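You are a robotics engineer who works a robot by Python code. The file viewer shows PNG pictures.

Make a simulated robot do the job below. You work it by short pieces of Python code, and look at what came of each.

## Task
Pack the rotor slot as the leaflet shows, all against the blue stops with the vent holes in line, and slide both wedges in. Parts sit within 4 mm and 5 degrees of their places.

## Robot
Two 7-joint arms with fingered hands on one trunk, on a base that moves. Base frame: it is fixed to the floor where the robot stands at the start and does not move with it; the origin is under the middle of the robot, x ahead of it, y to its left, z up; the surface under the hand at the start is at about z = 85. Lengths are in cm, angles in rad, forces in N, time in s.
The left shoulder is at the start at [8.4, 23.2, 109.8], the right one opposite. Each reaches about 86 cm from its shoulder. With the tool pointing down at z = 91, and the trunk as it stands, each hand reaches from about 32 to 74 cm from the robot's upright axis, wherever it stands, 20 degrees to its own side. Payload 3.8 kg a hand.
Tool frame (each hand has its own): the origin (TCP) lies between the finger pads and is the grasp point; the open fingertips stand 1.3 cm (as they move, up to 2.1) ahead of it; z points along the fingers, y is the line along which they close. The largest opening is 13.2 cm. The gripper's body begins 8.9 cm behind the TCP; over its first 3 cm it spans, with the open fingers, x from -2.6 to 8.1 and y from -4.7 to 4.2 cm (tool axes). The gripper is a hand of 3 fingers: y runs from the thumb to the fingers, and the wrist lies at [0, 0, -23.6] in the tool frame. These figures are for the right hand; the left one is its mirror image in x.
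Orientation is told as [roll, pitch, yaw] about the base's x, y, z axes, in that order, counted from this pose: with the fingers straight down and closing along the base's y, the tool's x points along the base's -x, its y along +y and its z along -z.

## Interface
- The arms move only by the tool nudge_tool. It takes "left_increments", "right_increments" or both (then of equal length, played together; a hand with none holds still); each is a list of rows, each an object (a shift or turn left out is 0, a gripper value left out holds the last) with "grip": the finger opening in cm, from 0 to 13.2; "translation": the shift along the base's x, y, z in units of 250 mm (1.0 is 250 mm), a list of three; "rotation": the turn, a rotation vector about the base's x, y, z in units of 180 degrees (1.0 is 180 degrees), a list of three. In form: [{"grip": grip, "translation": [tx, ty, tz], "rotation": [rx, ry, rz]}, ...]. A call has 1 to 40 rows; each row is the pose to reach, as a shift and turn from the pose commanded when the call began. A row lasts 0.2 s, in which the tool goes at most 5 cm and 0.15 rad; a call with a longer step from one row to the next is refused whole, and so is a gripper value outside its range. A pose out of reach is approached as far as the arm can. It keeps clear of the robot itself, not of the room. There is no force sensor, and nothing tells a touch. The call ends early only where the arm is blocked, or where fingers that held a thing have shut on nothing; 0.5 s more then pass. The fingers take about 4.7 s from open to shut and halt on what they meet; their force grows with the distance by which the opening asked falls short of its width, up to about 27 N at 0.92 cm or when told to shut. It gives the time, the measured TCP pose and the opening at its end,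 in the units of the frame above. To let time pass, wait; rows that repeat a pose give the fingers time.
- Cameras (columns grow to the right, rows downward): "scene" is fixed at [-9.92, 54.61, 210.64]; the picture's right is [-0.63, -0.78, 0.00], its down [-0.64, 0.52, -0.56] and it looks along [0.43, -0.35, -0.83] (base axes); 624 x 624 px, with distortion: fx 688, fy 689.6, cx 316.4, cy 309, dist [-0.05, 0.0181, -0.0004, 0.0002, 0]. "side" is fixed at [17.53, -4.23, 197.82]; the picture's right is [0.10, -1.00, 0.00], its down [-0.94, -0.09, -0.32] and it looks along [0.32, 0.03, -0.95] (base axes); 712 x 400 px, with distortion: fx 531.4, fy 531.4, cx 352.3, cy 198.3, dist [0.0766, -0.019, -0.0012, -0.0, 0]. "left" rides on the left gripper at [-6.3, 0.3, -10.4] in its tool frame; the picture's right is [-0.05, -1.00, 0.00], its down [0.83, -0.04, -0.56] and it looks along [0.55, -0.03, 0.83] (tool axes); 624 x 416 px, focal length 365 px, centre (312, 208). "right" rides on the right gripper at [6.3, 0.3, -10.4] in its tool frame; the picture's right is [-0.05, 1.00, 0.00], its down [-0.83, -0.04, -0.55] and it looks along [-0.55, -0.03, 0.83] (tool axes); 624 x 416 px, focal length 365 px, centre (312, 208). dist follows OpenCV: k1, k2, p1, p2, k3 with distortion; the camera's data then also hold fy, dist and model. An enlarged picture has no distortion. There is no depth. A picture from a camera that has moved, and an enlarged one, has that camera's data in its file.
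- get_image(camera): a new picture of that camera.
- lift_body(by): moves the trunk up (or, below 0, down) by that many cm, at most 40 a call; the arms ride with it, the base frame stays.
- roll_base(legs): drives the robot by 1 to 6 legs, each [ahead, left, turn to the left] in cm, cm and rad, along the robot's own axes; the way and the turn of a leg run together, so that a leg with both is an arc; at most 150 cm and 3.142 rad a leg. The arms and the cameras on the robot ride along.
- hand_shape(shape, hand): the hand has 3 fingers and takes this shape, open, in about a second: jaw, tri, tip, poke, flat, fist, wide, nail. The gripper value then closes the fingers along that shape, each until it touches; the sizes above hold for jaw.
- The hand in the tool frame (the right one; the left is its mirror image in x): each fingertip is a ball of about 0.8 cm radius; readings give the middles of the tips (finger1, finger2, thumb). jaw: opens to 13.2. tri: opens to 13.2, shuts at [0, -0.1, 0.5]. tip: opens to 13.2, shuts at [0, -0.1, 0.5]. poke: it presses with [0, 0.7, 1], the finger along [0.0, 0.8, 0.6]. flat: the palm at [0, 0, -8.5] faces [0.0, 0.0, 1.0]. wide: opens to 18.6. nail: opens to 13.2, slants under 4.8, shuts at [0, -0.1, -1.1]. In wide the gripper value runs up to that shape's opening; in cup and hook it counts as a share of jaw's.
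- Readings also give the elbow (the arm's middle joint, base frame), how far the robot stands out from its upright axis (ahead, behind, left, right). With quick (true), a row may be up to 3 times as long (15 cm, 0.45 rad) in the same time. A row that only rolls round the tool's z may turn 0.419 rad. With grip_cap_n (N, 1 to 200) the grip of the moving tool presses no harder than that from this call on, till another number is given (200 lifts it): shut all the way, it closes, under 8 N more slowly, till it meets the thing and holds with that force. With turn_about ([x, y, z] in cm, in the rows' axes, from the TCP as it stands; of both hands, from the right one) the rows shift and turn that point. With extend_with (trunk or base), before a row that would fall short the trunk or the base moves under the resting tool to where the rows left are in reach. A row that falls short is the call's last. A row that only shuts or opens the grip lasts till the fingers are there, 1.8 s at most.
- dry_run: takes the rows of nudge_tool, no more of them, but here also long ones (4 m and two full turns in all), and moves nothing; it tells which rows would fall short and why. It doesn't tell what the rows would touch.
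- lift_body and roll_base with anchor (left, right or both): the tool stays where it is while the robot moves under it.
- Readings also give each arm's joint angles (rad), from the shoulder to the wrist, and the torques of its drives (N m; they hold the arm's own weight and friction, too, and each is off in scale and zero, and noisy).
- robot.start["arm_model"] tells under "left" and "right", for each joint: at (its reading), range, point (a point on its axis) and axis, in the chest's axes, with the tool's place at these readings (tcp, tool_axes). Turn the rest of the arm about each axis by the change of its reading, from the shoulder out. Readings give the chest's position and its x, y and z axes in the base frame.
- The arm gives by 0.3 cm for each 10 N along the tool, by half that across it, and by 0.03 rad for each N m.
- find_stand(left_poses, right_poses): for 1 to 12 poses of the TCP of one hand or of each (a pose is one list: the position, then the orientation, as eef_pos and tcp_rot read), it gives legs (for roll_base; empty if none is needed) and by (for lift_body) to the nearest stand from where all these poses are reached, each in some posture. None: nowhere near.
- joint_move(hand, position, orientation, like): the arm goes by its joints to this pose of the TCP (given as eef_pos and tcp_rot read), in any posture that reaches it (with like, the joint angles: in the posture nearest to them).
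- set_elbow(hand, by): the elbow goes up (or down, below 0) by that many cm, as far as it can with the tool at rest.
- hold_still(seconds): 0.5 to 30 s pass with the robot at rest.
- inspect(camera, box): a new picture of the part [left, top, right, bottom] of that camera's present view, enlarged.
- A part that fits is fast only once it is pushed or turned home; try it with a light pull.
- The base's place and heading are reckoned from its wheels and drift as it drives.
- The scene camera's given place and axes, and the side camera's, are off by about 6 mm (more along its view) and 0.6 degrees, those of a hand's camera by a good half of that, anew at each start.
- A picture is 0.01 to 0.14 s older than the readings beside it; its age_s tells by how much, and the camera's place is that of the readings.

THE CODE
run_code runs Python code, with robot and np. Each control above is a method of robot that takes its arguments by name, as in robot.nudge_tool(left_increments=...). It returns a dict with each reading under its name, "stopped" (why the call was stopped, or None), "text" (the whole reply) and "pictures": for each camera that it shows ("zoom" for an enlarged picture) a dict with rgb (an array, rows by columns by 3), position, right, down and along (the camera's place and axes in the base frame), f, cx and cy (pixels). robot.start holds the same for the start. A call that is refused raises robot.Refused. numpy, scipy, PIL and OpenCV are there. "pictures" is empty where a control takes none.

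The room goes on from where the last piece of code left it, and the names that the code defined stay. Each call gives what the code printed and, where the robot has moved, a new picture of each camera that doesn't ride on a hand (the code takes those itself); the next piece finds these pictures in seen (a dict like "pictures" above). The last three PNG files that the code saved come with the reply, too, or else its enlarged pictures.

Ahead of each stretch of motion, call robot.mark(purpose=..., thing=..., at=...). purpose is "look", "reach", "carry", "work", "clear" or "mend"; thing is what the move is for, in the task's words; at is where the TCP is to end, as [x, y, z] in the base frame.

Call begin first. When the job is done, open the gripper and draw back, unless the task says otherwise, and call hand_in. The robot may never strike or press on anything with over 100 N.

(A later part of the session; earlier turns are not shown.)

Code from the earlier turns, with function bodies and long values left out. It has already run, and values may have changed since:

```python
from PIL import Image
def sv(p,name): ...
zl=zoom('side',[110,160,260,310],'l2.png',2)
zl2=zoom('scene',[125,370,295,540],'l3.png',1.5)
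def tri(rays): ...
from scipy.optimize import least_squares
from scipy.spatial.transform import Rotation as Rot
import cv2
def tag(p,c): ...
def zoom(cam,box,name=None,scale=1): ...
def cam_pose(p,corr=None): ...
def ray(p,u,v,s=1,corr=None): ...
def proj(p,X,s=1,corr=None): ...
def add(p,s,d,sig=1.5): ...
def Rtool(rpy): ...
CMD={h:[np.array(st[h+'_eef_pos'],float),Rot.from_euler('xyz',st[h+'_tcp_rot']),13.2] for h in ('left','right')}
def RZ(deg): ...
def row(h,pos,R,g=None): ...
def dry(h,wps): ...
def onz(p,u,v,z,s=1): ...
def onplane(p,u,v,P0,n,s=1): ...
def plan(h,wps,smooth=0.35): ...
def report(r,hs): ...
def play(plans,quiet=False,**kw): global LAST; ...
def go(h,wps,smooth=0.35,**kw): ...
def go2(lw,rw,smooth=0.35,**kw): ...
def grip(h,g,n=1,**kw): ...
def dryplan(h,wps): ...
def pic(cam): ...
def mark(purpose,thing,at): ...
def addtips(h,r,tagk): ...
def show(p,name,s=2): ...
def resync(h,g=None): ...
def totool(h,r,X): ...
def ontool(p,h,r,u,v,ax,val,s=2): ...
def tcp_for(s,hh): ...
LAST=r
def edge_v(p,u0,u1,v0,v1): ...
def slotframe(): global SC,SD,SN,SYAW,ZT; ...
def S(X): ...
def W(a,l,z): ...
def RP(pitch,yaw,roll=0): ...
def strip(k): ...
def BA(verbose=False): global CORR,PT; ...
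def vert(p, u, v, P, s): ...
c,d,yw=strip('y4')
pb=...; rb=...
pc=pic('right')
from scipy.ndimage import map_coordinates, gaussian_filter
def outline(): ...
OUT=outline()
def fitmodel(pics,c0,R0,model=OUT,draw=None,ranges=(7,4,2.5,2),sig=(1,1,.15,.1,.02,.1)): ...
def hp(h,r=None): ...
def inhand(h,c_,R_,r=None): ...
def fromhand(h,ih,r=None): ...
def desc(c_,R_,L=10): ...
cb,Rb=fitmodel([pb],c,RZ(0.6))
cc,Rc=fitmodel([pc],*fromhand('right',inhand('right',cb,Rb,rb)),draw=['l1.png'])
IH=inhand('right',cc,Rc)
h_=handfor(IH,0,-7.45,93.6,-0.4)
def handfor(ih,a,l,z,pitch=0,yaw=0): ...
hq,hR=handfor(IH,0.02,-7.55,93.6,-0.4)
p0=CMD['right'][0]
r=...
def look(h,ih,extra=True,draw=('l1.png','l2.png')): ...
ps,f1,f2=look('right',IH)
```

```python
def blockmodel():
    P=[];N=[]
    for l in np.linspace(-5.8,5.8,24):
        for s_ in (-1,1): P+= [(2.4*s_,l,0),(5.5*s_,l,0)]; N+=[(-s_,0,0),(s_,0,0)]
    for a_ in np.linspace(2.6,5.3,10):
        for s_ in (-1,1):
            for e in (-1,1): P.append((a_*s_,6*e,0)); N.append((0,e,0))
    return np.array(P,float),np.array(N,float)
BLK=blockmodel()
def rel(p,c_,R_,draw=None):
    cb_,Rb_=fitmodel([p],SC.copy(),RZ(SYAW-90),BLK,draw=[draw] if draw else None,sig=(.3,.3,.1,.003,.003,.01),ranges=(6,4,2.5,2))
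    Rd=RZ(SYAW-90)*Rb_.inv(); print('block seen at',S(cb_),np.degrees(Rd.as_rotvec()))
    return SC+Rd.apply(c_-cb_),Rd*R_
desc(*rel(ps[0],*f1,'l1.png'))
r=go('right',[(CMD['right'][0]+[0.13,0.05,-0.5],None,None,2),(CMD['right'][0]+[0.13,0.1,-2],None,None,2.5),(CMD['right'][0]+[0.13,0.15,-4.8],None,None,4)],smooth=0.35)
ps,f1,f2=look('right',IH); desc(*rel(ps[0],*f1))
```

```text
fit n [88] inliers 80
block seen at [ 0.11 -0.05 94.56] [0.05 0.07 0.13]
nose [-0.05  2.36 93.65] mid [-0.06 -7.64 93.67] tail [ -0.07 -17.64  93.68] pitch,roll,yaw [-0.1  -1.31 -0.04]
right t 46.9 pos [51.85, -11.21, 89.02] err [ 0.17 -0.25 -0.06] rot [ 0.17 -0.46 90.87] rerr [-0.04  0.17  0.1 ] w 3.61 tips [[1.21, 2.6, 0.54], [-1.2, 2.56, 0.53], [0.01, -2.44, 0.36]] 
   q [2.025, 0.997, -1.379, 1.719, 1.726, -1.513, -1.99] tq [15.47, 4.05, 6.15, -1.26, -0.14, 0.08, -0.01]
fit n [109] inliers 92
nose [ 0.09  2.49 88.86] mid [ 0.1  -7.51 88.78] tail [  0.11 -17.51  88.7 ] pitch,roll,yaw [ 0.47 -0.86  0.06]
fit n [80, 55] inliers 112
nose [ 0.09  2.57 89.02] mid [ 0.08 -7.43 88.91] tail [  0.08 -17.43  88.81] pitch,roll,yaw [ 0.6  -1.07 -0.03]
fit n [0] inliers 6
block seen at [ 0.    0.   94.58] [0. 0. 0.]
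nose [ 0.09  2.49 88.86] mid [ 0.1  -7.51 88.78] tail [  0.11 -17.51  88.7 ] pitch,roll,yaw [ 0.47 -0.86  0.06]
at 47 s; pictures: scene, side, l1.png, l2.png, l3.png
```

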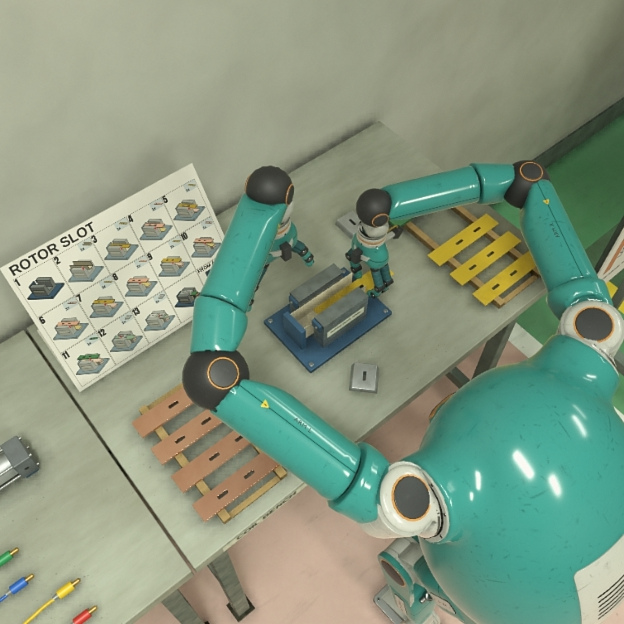

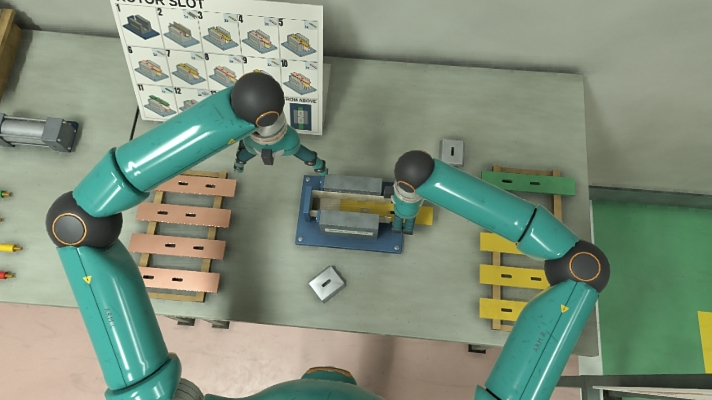

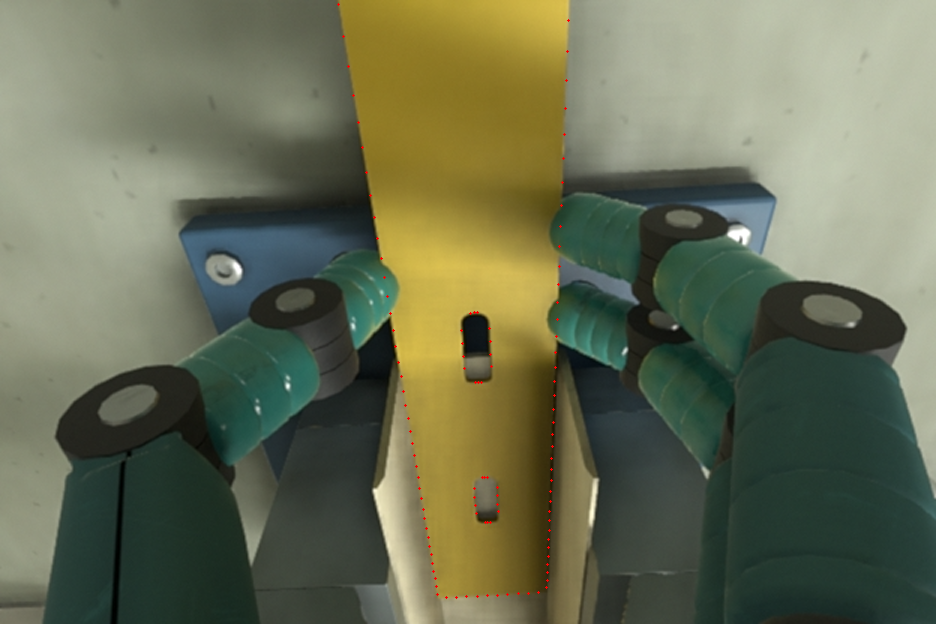

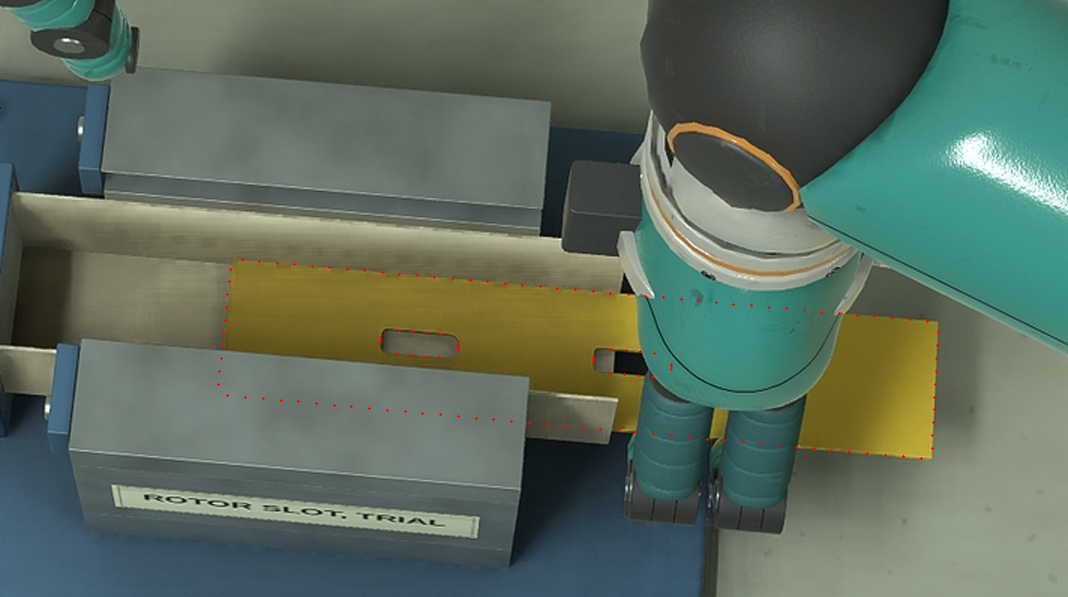

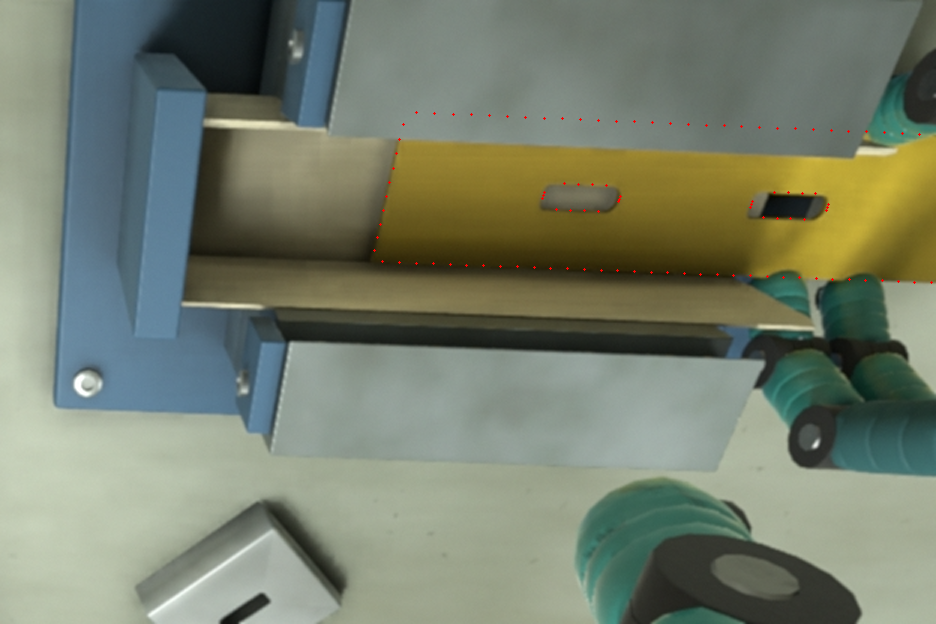

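```python
def pushhome(h,ltail,zmid,thing,op=5.0,lend=-11.98,side=-1,yaw=90.6):
    a0=S(CMD[h][0])[0]; zt=zmid+0.3; at=side*(op/2+0.9)
    mark('work',thing,W(at,lend,zt))
    grip(h,op,quiet=True)
    r=go(h,[(W(a0,ltail-1.5,zt),yaw,None,10),(W(at,ltail-1.5,zt),None,None,9),(W(at,lend-0.8,zt),None,None,6),(W(at,lend,zt),None,None,2.5)],smooth=0.3)
    print(S(r[h+'_eef_pos'])); return r
r=pushhome('right',-17.5,88.7,'yellow strip')
p3=pic('right'); show(p3,'l1.png',1.5)
p4=zoom('left',[300,0,624,216],'l2.png',1.5)
p5=zoom('side',[295,165,415,232],'l3.png',1.5)
```

```text
right t 51.4 pos [48.3, -12.49, 88.98] err [ 0.09 -0.31 -0.02] rot [ 0.    0.29 90.64] rerr [-0.29 -0.    0.04] w 5.04 tips [[1.17, 3.34, 0.5], [-1.23, 3.32, 0.57], [-0.09, -3.41, 0.44]] 
   q [2.011, 1.072, -1.375, 1.881, 1.721, -1.503, -1.904] tq [14.67, 3.11, 6.47, -1.02, 0.1, 0.22, -0.05]
[ -3.31 -12.3   88.98]
at 51 s; pictures: scene, side, l1.png, l2.png, l3.png
```

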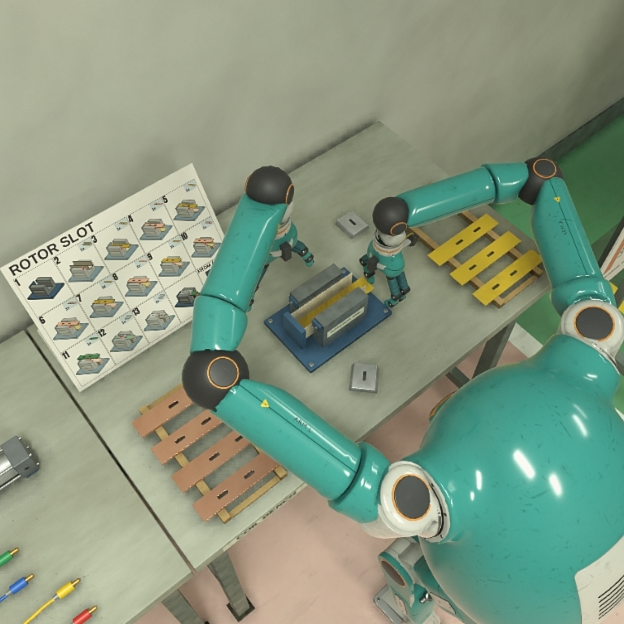

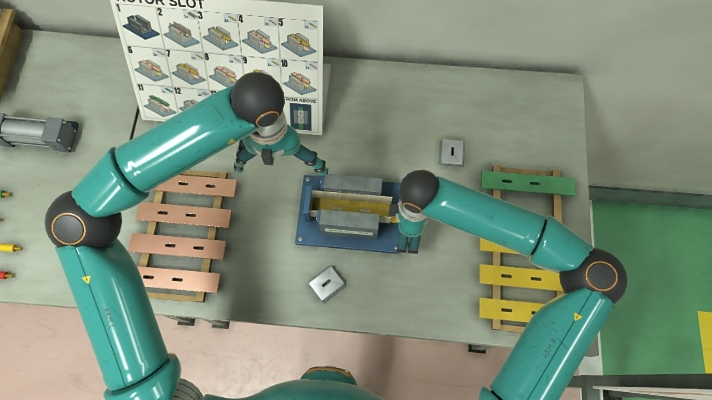

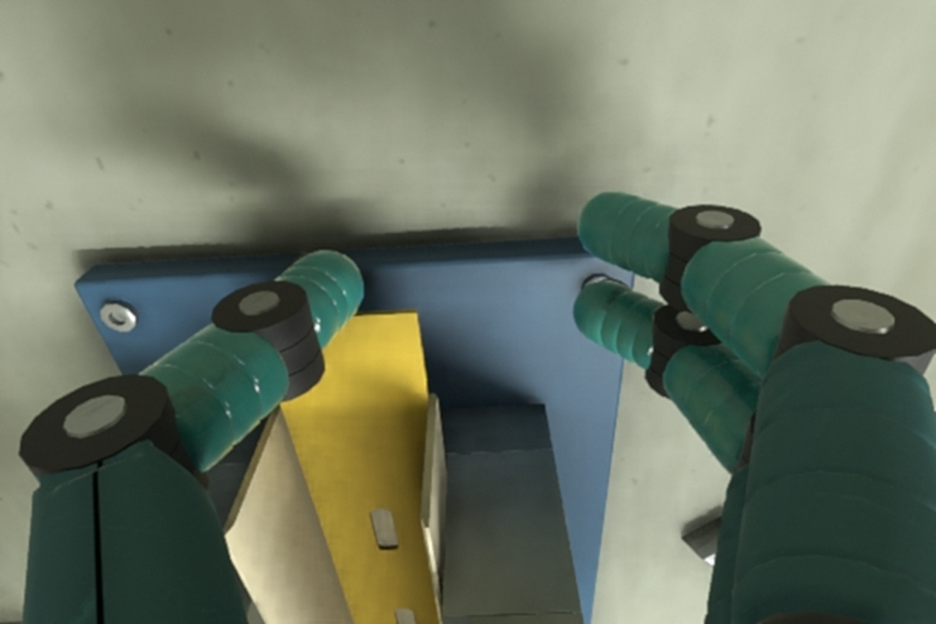

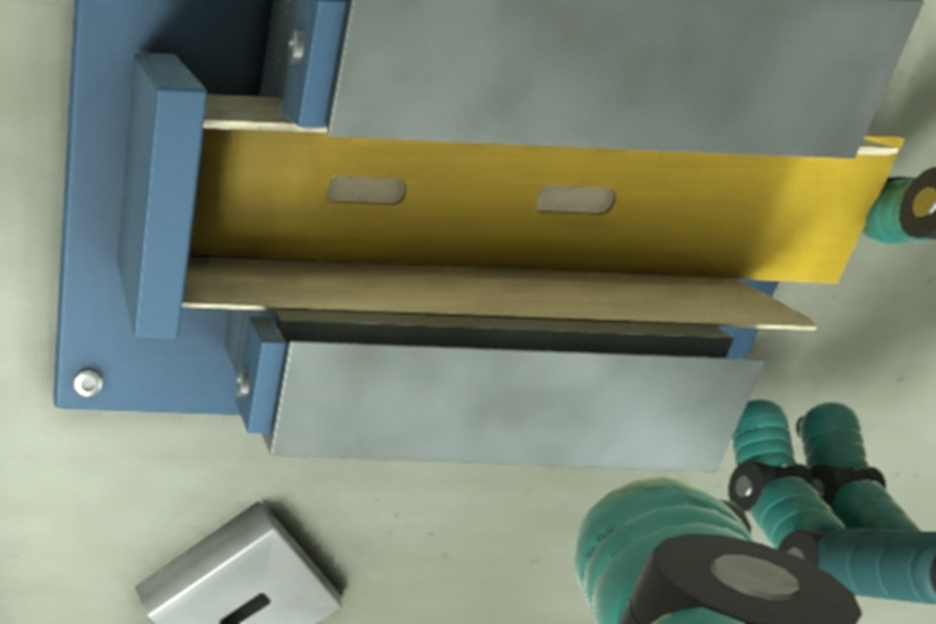

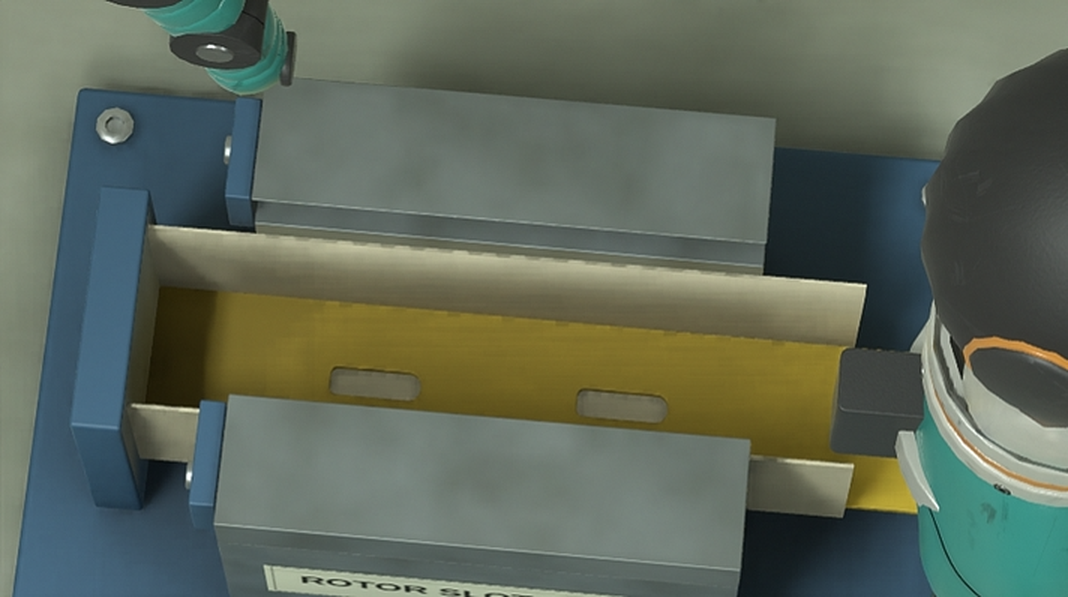

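```python
print('rails',onz(zl,835,355,86.62,2),onz(zl,824,418,86.62,2),onz(zl,547,392,86.62,2),onz(zl,581,228,86.62,2),onz(zl,854,253,86.62,2))
c,d,yw=strip('c3'); g=c-3.3*d; print(c,yw,g)
w=[((g[0]+1,g[1]-4,98),-75,6.5,18),((g[0],g[1],93),yw-180,5.0,14),((g[0],g[1],90.2),None,None,8)]
dryplan('left',w)
mark('reach','copper bar',(g[0],g[1],87.5))
r=go('left',w,smooth=0.45)
pa=pic('left'); show(pa,'l1.png'); ra=r
q1=zoom('scene',[125,370,265,510],'l2.png',1.5)
q2=zoom('side',[110,170,260,254],'l3.png',1.5)
```

```text
rails [45.1  30.   86.62] [42.44 29.95 86.62] [42.37 41.37 86.62] [49.41 41.53 86.62] [49.49 30.05 86.62]
[47.06 35.7  87.46] 90.85384440978751 [47.11 32.4  87.46]
19 every row is in reach
left t 55.6 pos [46.97, 32.46, 90.25] err [-0.14  0.06  0.05] rot [ -0.17   0.11 -89.15] rerr [ 0.11  0.17 -0.01] w 4.98 tips [[-1.16, 3.28, 0.51], [1.19, 3.27, 0.54], [0.01, -3.39, 0.4]] 
   q [1.944, 1.606, -1.405, 1.948, -1.358, 1.484, -2.353] tq [8.3, 4.8, 5.31, -2.1, 0.06, -0.06, 0.05]
at 56 s; pictures: scene, side, l1.png, l2.png, l3.png
```

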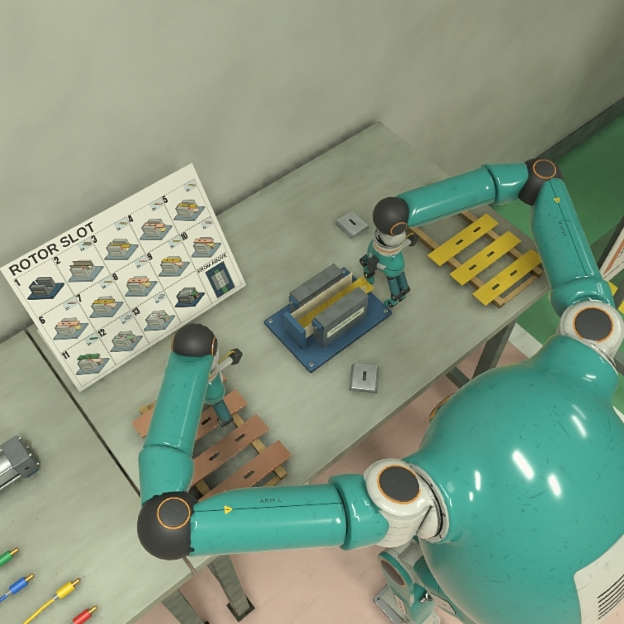

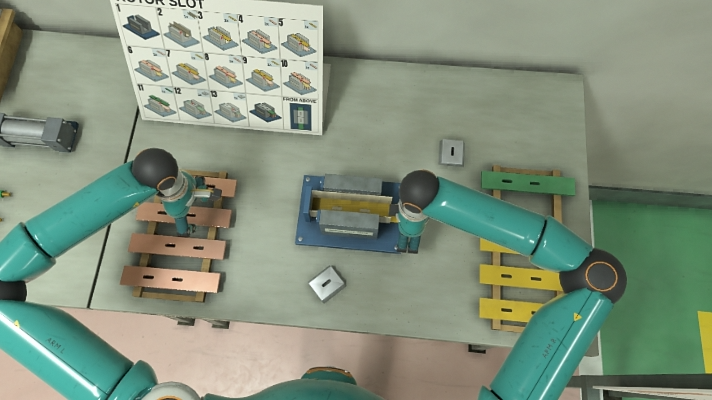

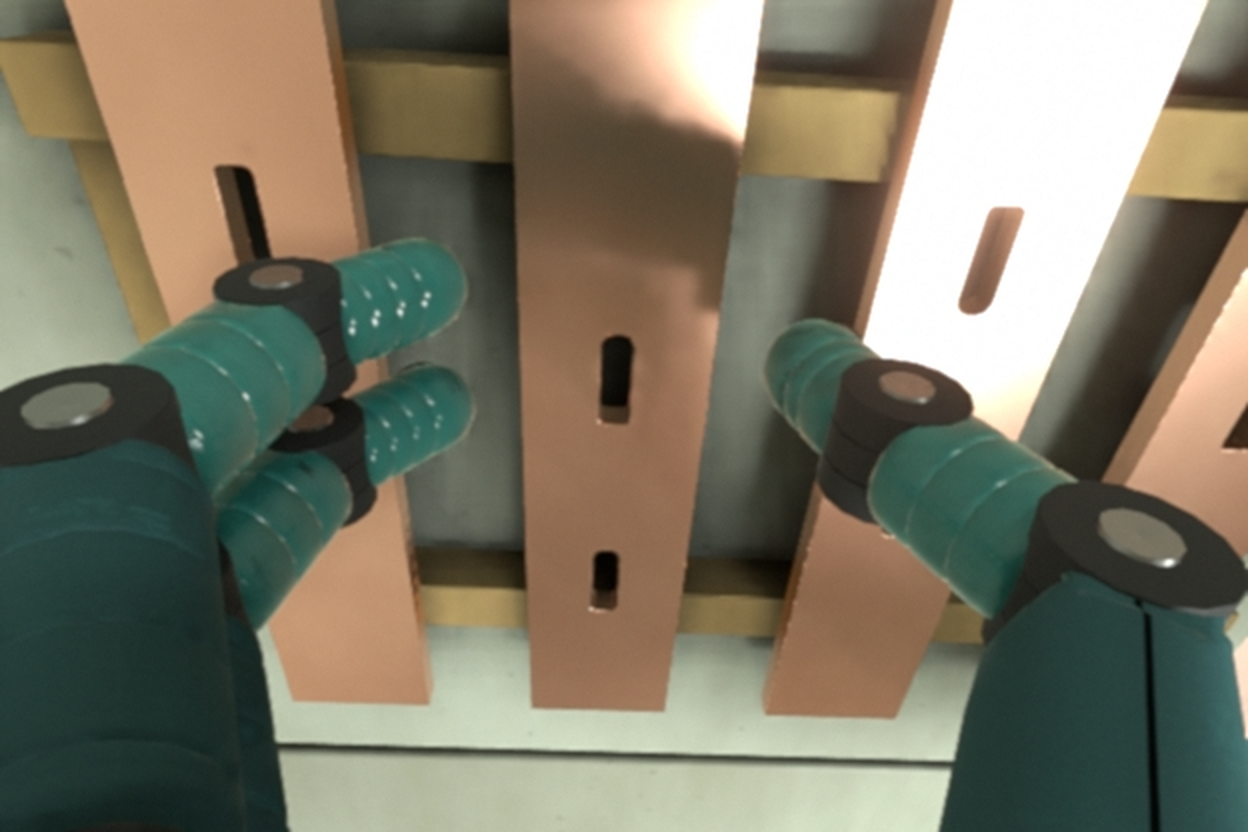

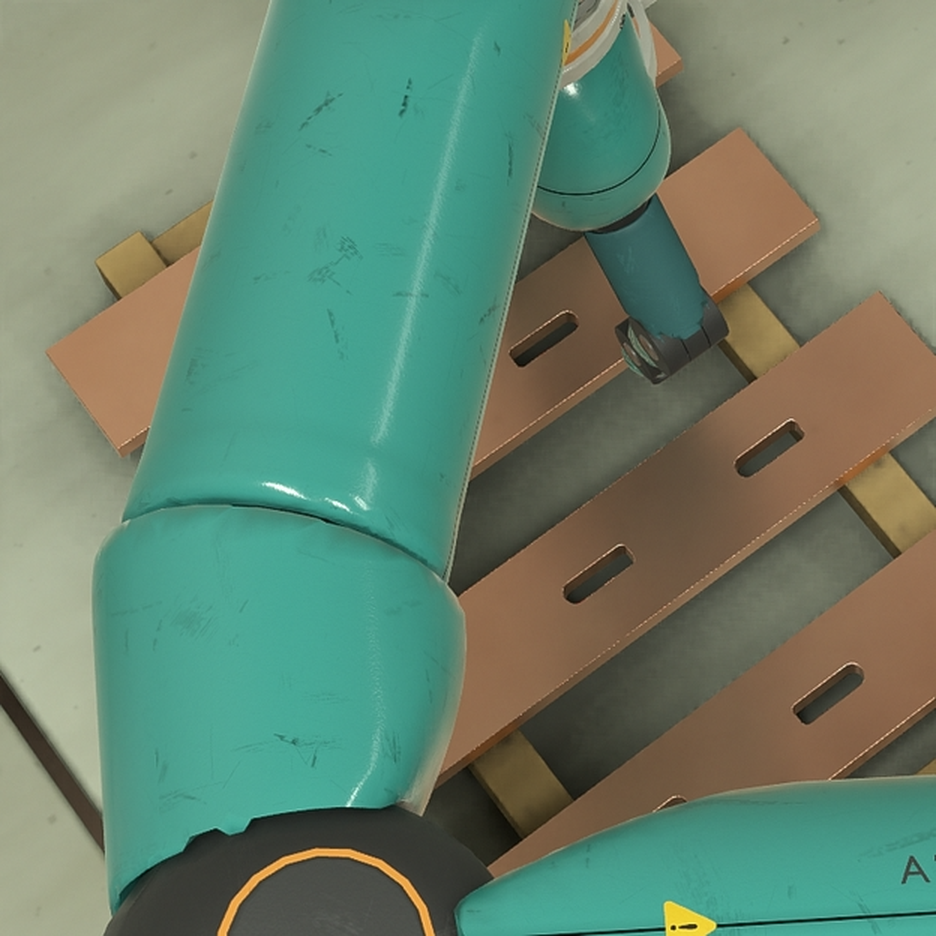

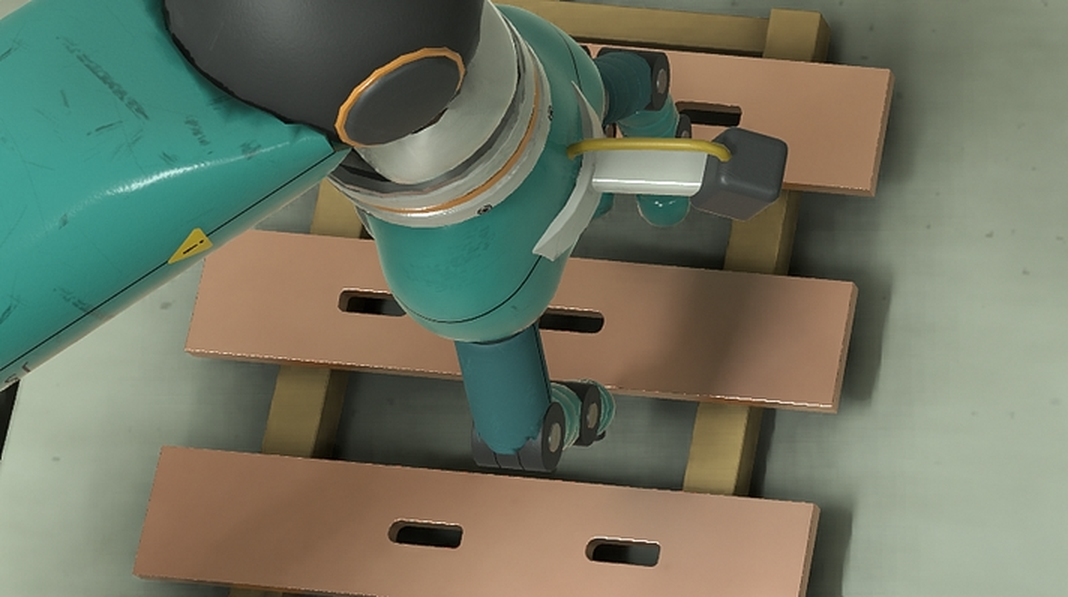

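```python
addtips('left',ra,'tD')
add(pa,2,{'c4_fl':(291,701),'c4_nl':(429,705),'c3_fl':(532,708),'c3_nl':(665,712),'c2_fl':(768,715),'c2_nl':(896,719),'c3_h2':(615,379),'c3_h1':(604,581),'c2_h2':(991,262)},2)
add(pa,2,{'tD0':(416,289),'tD1':(430,409),'tD2':(813,367)},3)
add(q1,1.5,{'c4_fl':(46,353),'c4_nl':(122,447),'c3_fr':(739,127),'c3_nr':(819,218),'c2_fr':(880,291)},2)
add(q2,1.5,{'tD0':(663,203)},3)
add(zl2,1.5,{'c1_fl':(371,738),'c1_nl':(442,829)},2)
BA(); slotframe()
for k in ('c1','c2','c3','c4'): print(k,strip(k))
print('rail',onz(pa,512,164,86.62,2),onz(pa,740,176,86.62,2),onz(pa,880,182,86.62,2))
c,d,yw=strip('c3')
cb,Rb=fitmodel([pa],c,RZ(yw-90),draw=['l1.png']); print(cb,Rb.as_rotvec(degrees=True))
zoom('side',[170,80,290,135],'l2.png',1.5)
```

```text
cost 80.30115413326685 836
big left v_b [3.65 2.01]
big right lin_nr_top [0.5  4.29]
big side tA2 [ 7.94 -3.38]
big right tC2 [-7.43  3.07]
scene [ 0.85 -0.35  0.77] [-0.16  0.11 -0.32]
side [ 0.3   0.58 -0.12] [ 0.04 -0.43 -0.35]
left [0.13 0.18 0.11] [ 0.01  0.03 -0.04]
right [-0.08 -0.02 -0.45] [-0.37  0.11  0.6 ]
slot [51.43 -0.18 94.59] 90.7358005748183
c1 (array([33.  , 35.48, 87.49]), array([-0.01,  1.  ,  0.  ]), np.float64(90.78158769396475))
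c2 (array([39.98, 35.58, 87.49]), array([-0.01,  1.  ,  0.  ]), np.float64(90.8560280891986))
c3 (array([46.95, 35.68, 87.49]), array([-0.02,  1.  ,  0.  ]), np.float64(90.92902027304392))
c4 (array([53.95, 35.76, 87.49]), array([-0.02,  1.  ,  0.  ]), np.float64(90.9731766186257))
rail [49.13 30.18 86.62] [44.85 30.12 86.62] [42.18 30.06 86.62]
fit n [111] inliers 103
[46.92 35.83 87.37] [-0.07 -0.11  0.78]
at 56 s; pictures: l1.png, l2.png
```

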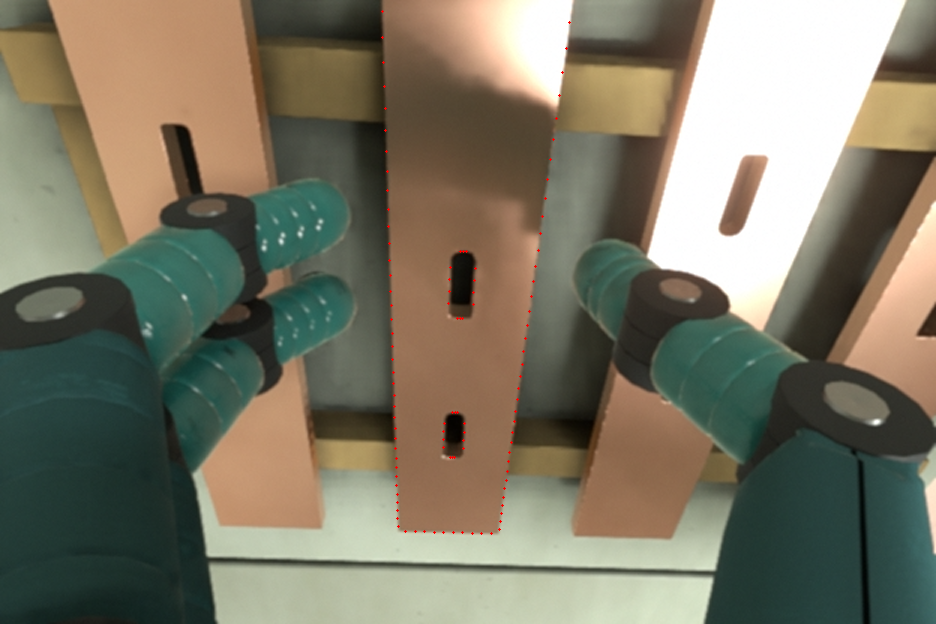

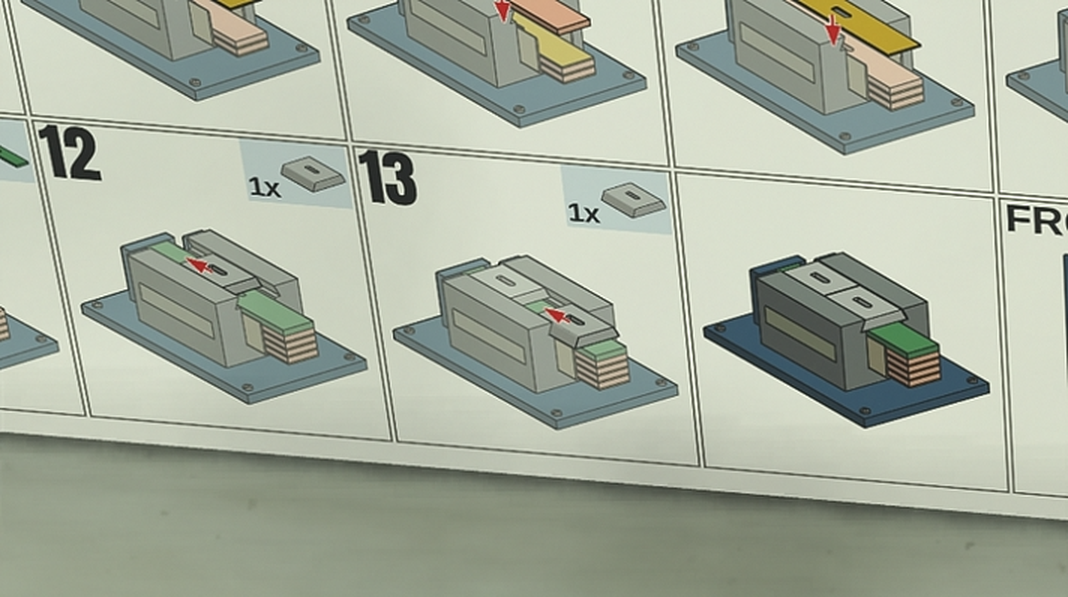

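```python
r=go('left',[((47.02,32.5,89),-89.2,4.9,5),((47.02,32.5,87.55),None,None,3)],smooth=0.35)
r=grip('left',2.6,2,grip_cap_n=200)
pb=pic('left'); rb=r
cb,Rb=fitmodel([pb],cb,Rb); desc(cb,Rb)
mark('carry','copper bar',W(0,-10.8,89.8))
r=go('left',[(CMD['left'][0]+[0,0,1.5],None,None,2.5)],smooth=0.5)
pc=pic('left'); rc=r
cc,Rc=fitmodel([pc],*fromhand('left',inhand('left',cb,Rb,rb)),draw=['l1.png'],ranges=(14,7,4,2.5,2)); desc(cc,Rc)
q2=zoom('side',[110,170,260,254],'l3.png',1.5)
```

```text
left t 56.9 pos [47.1, 32.38, 87.46] err [ 0.08 -0.12 -0.09] rot [ -0.17   0.17 -89.15] rerr [0.17 0.17 0.05] w 4.9 tips [[-1.16, 3.28, 0.51], [1.19, 3.27, 0.54], [0.01, -3.39, 0.4]] 
   q [1.892, 1.593, -1.421, 1.96, -1.398, 1.426, -2.344] tq [7.82, 5.92, 4.92, -0.7, -0.01, -0.12, 0.03]
left t 58.2 pos [47.08, 32.39, 87.43] err [ 0.06 -0.11 -0.12] rot [ -0.06   0.17 -89.15] rerr [0.17 0.06 0.05] w 3.64 tips [[-1.23, 2.54, 0.45], [1.2, 2.48, 0.52], [0.02, -2.62, 0.3]] 
   q [1.89, 1.595, -1.421, 1.962, -1.4, 1.424, -2.344] tq [7.94, 6.9, 5.22, -1.44, -0.12, -0.14, 0.08]
fit n [106] inliers 96
nose [-4.08 46.13 87.42] mid [-4.1  36.13 87.43] tail [-4.12 26.13 87.44] pitch,roll,yaw [-0.05 -0.16 -0.12]
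left t 59.7 pos [46.88, 32.45, 89.06] err [-0.14 -0.05  0.01] rot [ -0.06   0.   -89.15] rerr [-0.    0.06  0.05] w 3.57 tips [[-1.23, 2.54, 0.45], [1.2, 2.48, 0.52], [0.02, -2.62, 0.3]] 
   q [1.911, 1.604, -1.398, 1.953, -1.374, 1.461, -2.353] tq [8.9, 6.63, 6.13, -2.06, -0.04, -0.05, 0.01]
fit n [66] inliers 65
nose [-4.28 45.48 88.12] mid [-4.24 35.57 89.46] tail [-4.21 25.66 90.79] pitch,roll,yaw [ -7.52 -24.52   1.84]
at 60 s; pictures: scene, side, l1.png, l3.png
```

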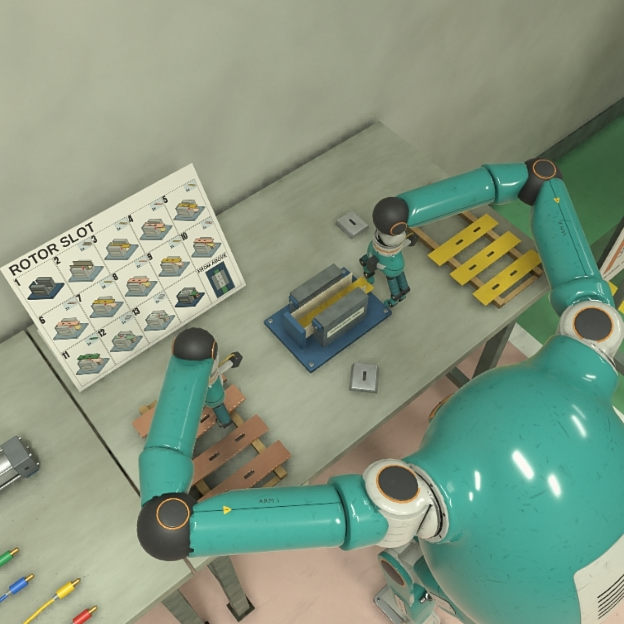

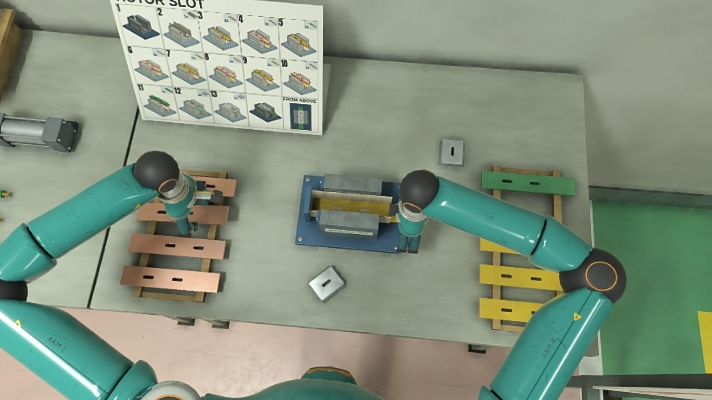

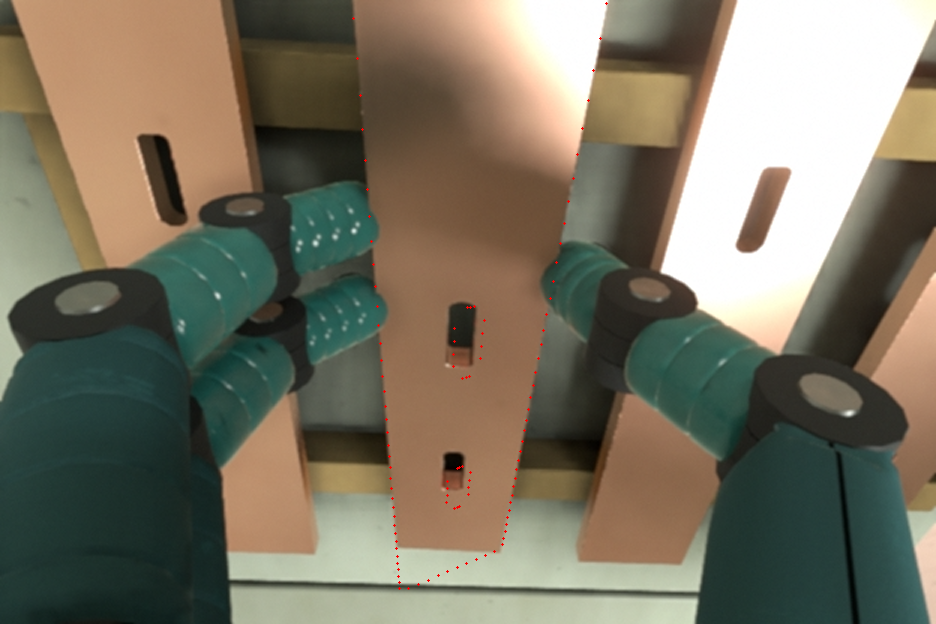

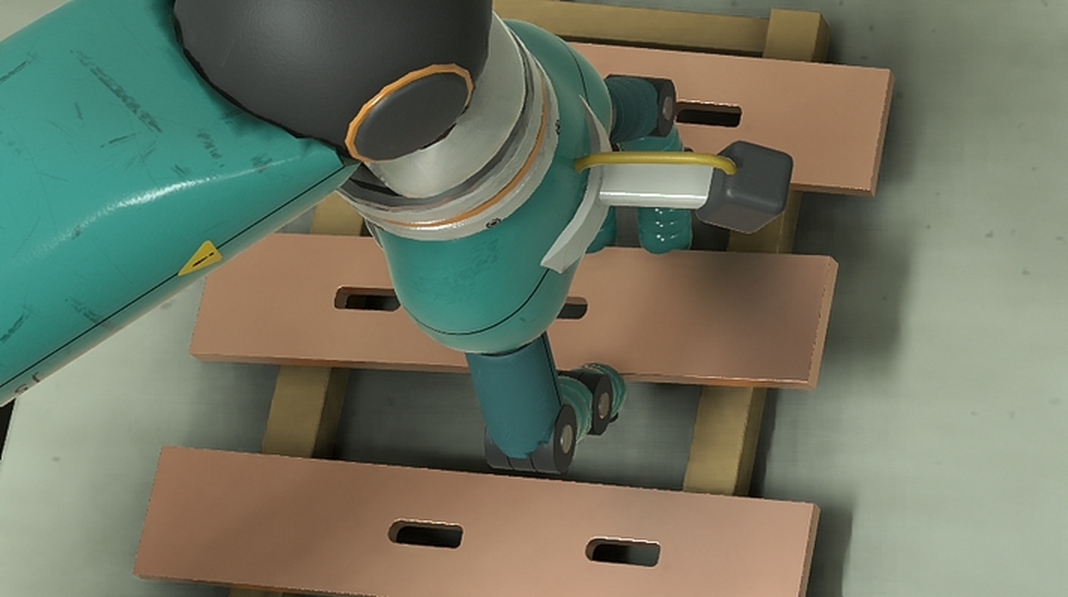

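```python
mark('mend','copper bar',(46.95,35.4,87.55))
r=go('left',[((47.0,32.5,87.55),None,None,3)],smooth=0.3,quiet=True)
grip('left',4.9,quiet=True)
r=go('left',[((46.95,35.4,87.58),None,None,6)],smooth=0.3)
pa=pic('left')
ca,Ra=fitmodel([pa],cb,Rb,draw=['l1.png'],sig=(1,1,.1,.01,.01,.1)); print(ca,Ra.as_rotvec(degrees=True))
q2=zoom('side',[110,170,260,254],'l3.png',1.5)
```

```text
left t 63.4 pos [46.9, 35.4, 87.58] err [-0.05  0.    0.  ] rot [ -0.06   0.11 -89.15] rerr [0.11 0.06 0.05] w 4.79 tips [[-1.23, 3.2, 0.46], [1.21, 3.21, 0.48], [0.01, -3.36, 0.44]] 
   q [1.855, 1.651, -1.401, 1.93, -1.391, 1.424, -2.433] tq [6.95, 6.2, 5.34, -1.26, 0.08, 0.01, 0.02]
fit n [99] inliers 91
[47.   35.98 87.37] [-0.27  0.01  0.85]
at 63 s; pictures: scene, side, l1.png, l3.png
```

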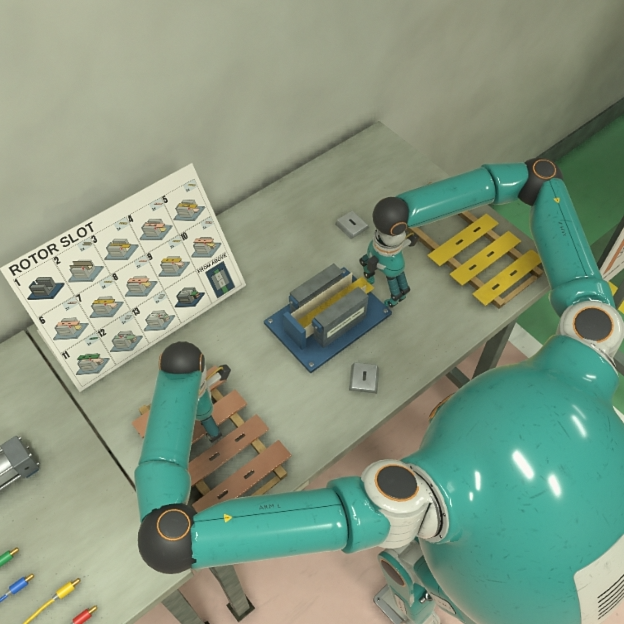

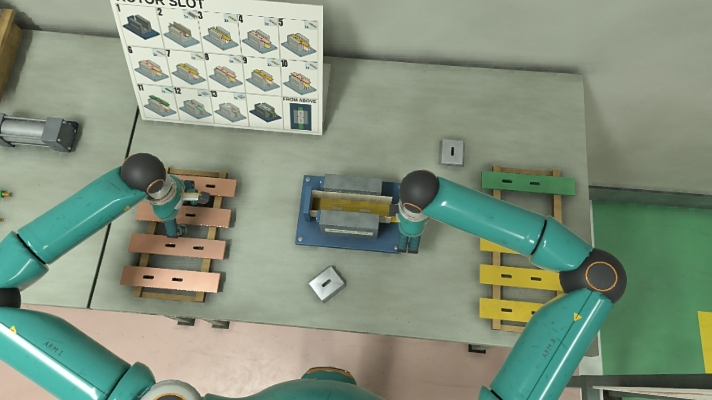

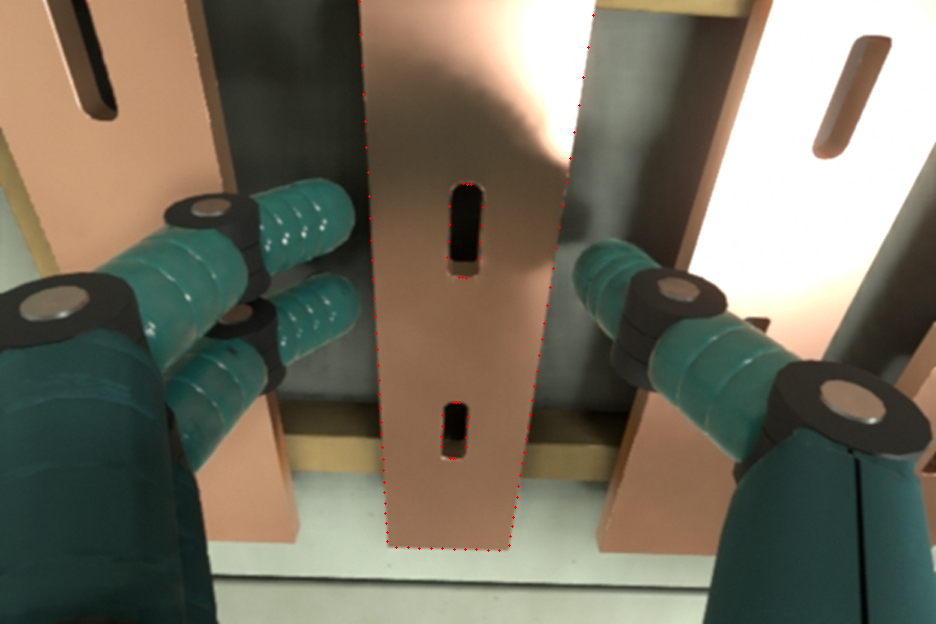

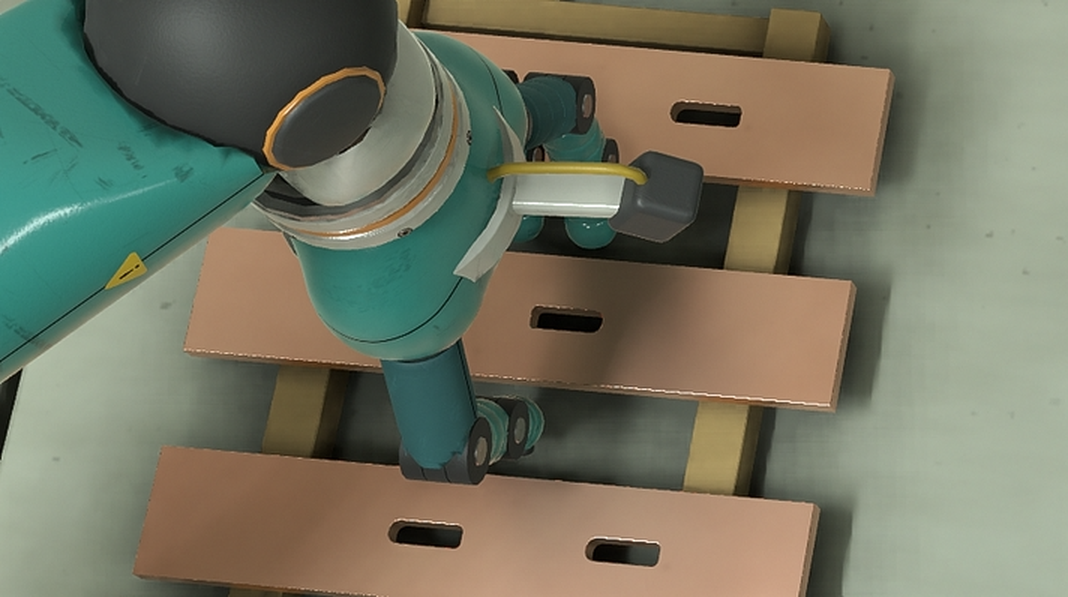

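```python
def fitheld(h,p,ih,draw=None):
    c0,R0=fromhand(h,ih); tp=hp(h)[0]; best=None
    im=gaussian_filter(np.asarray(p['rgb']).astype(float),(1,1,0)); gm=np.sqrt(sum(np.gradient(im[...,k])[j]**2 for k in range(3) for j in (0,1)))
    for dp in np.arange(-10,6,0.25):
        dR=Rot.from_rotvec(R0.apply([1,0,0])*np.radians(dp)); c1=tp+dR.apply(c0-tp); R1=dR*R0
        uv=proj(p,c1+R1.apply(OUT[0])); sc=np.minimum(map_coordinates(gm,[uv[:,1],uv[:,0]],order=1),20).sum()
        if best is None or sc>best[0]: best=(sc,c1,R1,dp)
    return fitmodel([p],best[1],best[2],draw=[draw] if draw else None,sig=(.5,.5,.15,.05,.01,.05),ranges=(5,3,2))
r=grip('left',2.6,2)
pb=pic('left'); rb=r
cb,Rb=fitmodel([pb],ca,Ra); desc(cb,Rb)
mark('carry','copper bar',W(0,-10.8,89.8))
r=go('left',[(CMD['left'][0]+[0,0,1.5],None,None,2.5)],smooth=0.5)
pc=pic('left'); rc=r
cc,Rc=fitheld('left',pc,inhand('left',cb,Rb,rb),'l1.png'); desc(cc,Rc); IH=inhand('left',cc,Rc); print(IH[0])
```

```text
left t 64.7 pos [46.86, 35.39, 87.54] err [-0.09 -0.01 -0.04] rot [ -0.06   0.17 -89.15] rerr [0.17 0.06 0.05] w 3.63 tips [[-1.19, 2.6, 0.56], [1.22, 2.62, 0.48], [-0.02, -2.51, 0.27]] 
   q [1.855, 1.651, -1.403, 1.932, -1.393, 1.424, -2.431] tq [7.74, 6.84, 5.77, -1.28, 0.01, -0.24, 0.03]
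fit n [93] inliers 84
nose [-3.99 46.21 87.32] mid [-3.96 36.21 87.37] tail [-3.94 26.21 87.42] pitch,roll,yaw [-0.29  0.08  0.14]
left t 66.2 pos [46.86, 35.47, 89.03] err [-0.09  0.07 -0.05] rot [ -0.17   0.11 -89.15] rerr [0.11 0.17 0.05] w 3.64 tips [[-1.19, 2.6, 0.56], [1.22, 2.62, 0.48], [-0.02, -2.51, 0.27]] 
   q [1.874, 1.66, -1.382, 1.93, -1.372, 1.459, -2.435] tq [9.08, 7.22, 6.47, -1.83, 0.0, 0.03, 0.01]
fit n [49] inliers 49
nose [-4.15 46.2  88.46] mid [-4.16 36.21 88.76] tail [-4.17 26.21 89.06] pitch,roll,yaw [-1.73  0.17 -0.05]
[-0.5  -0.04 -0.27]
at 66 s; pictures: scene, side, l1.png
```

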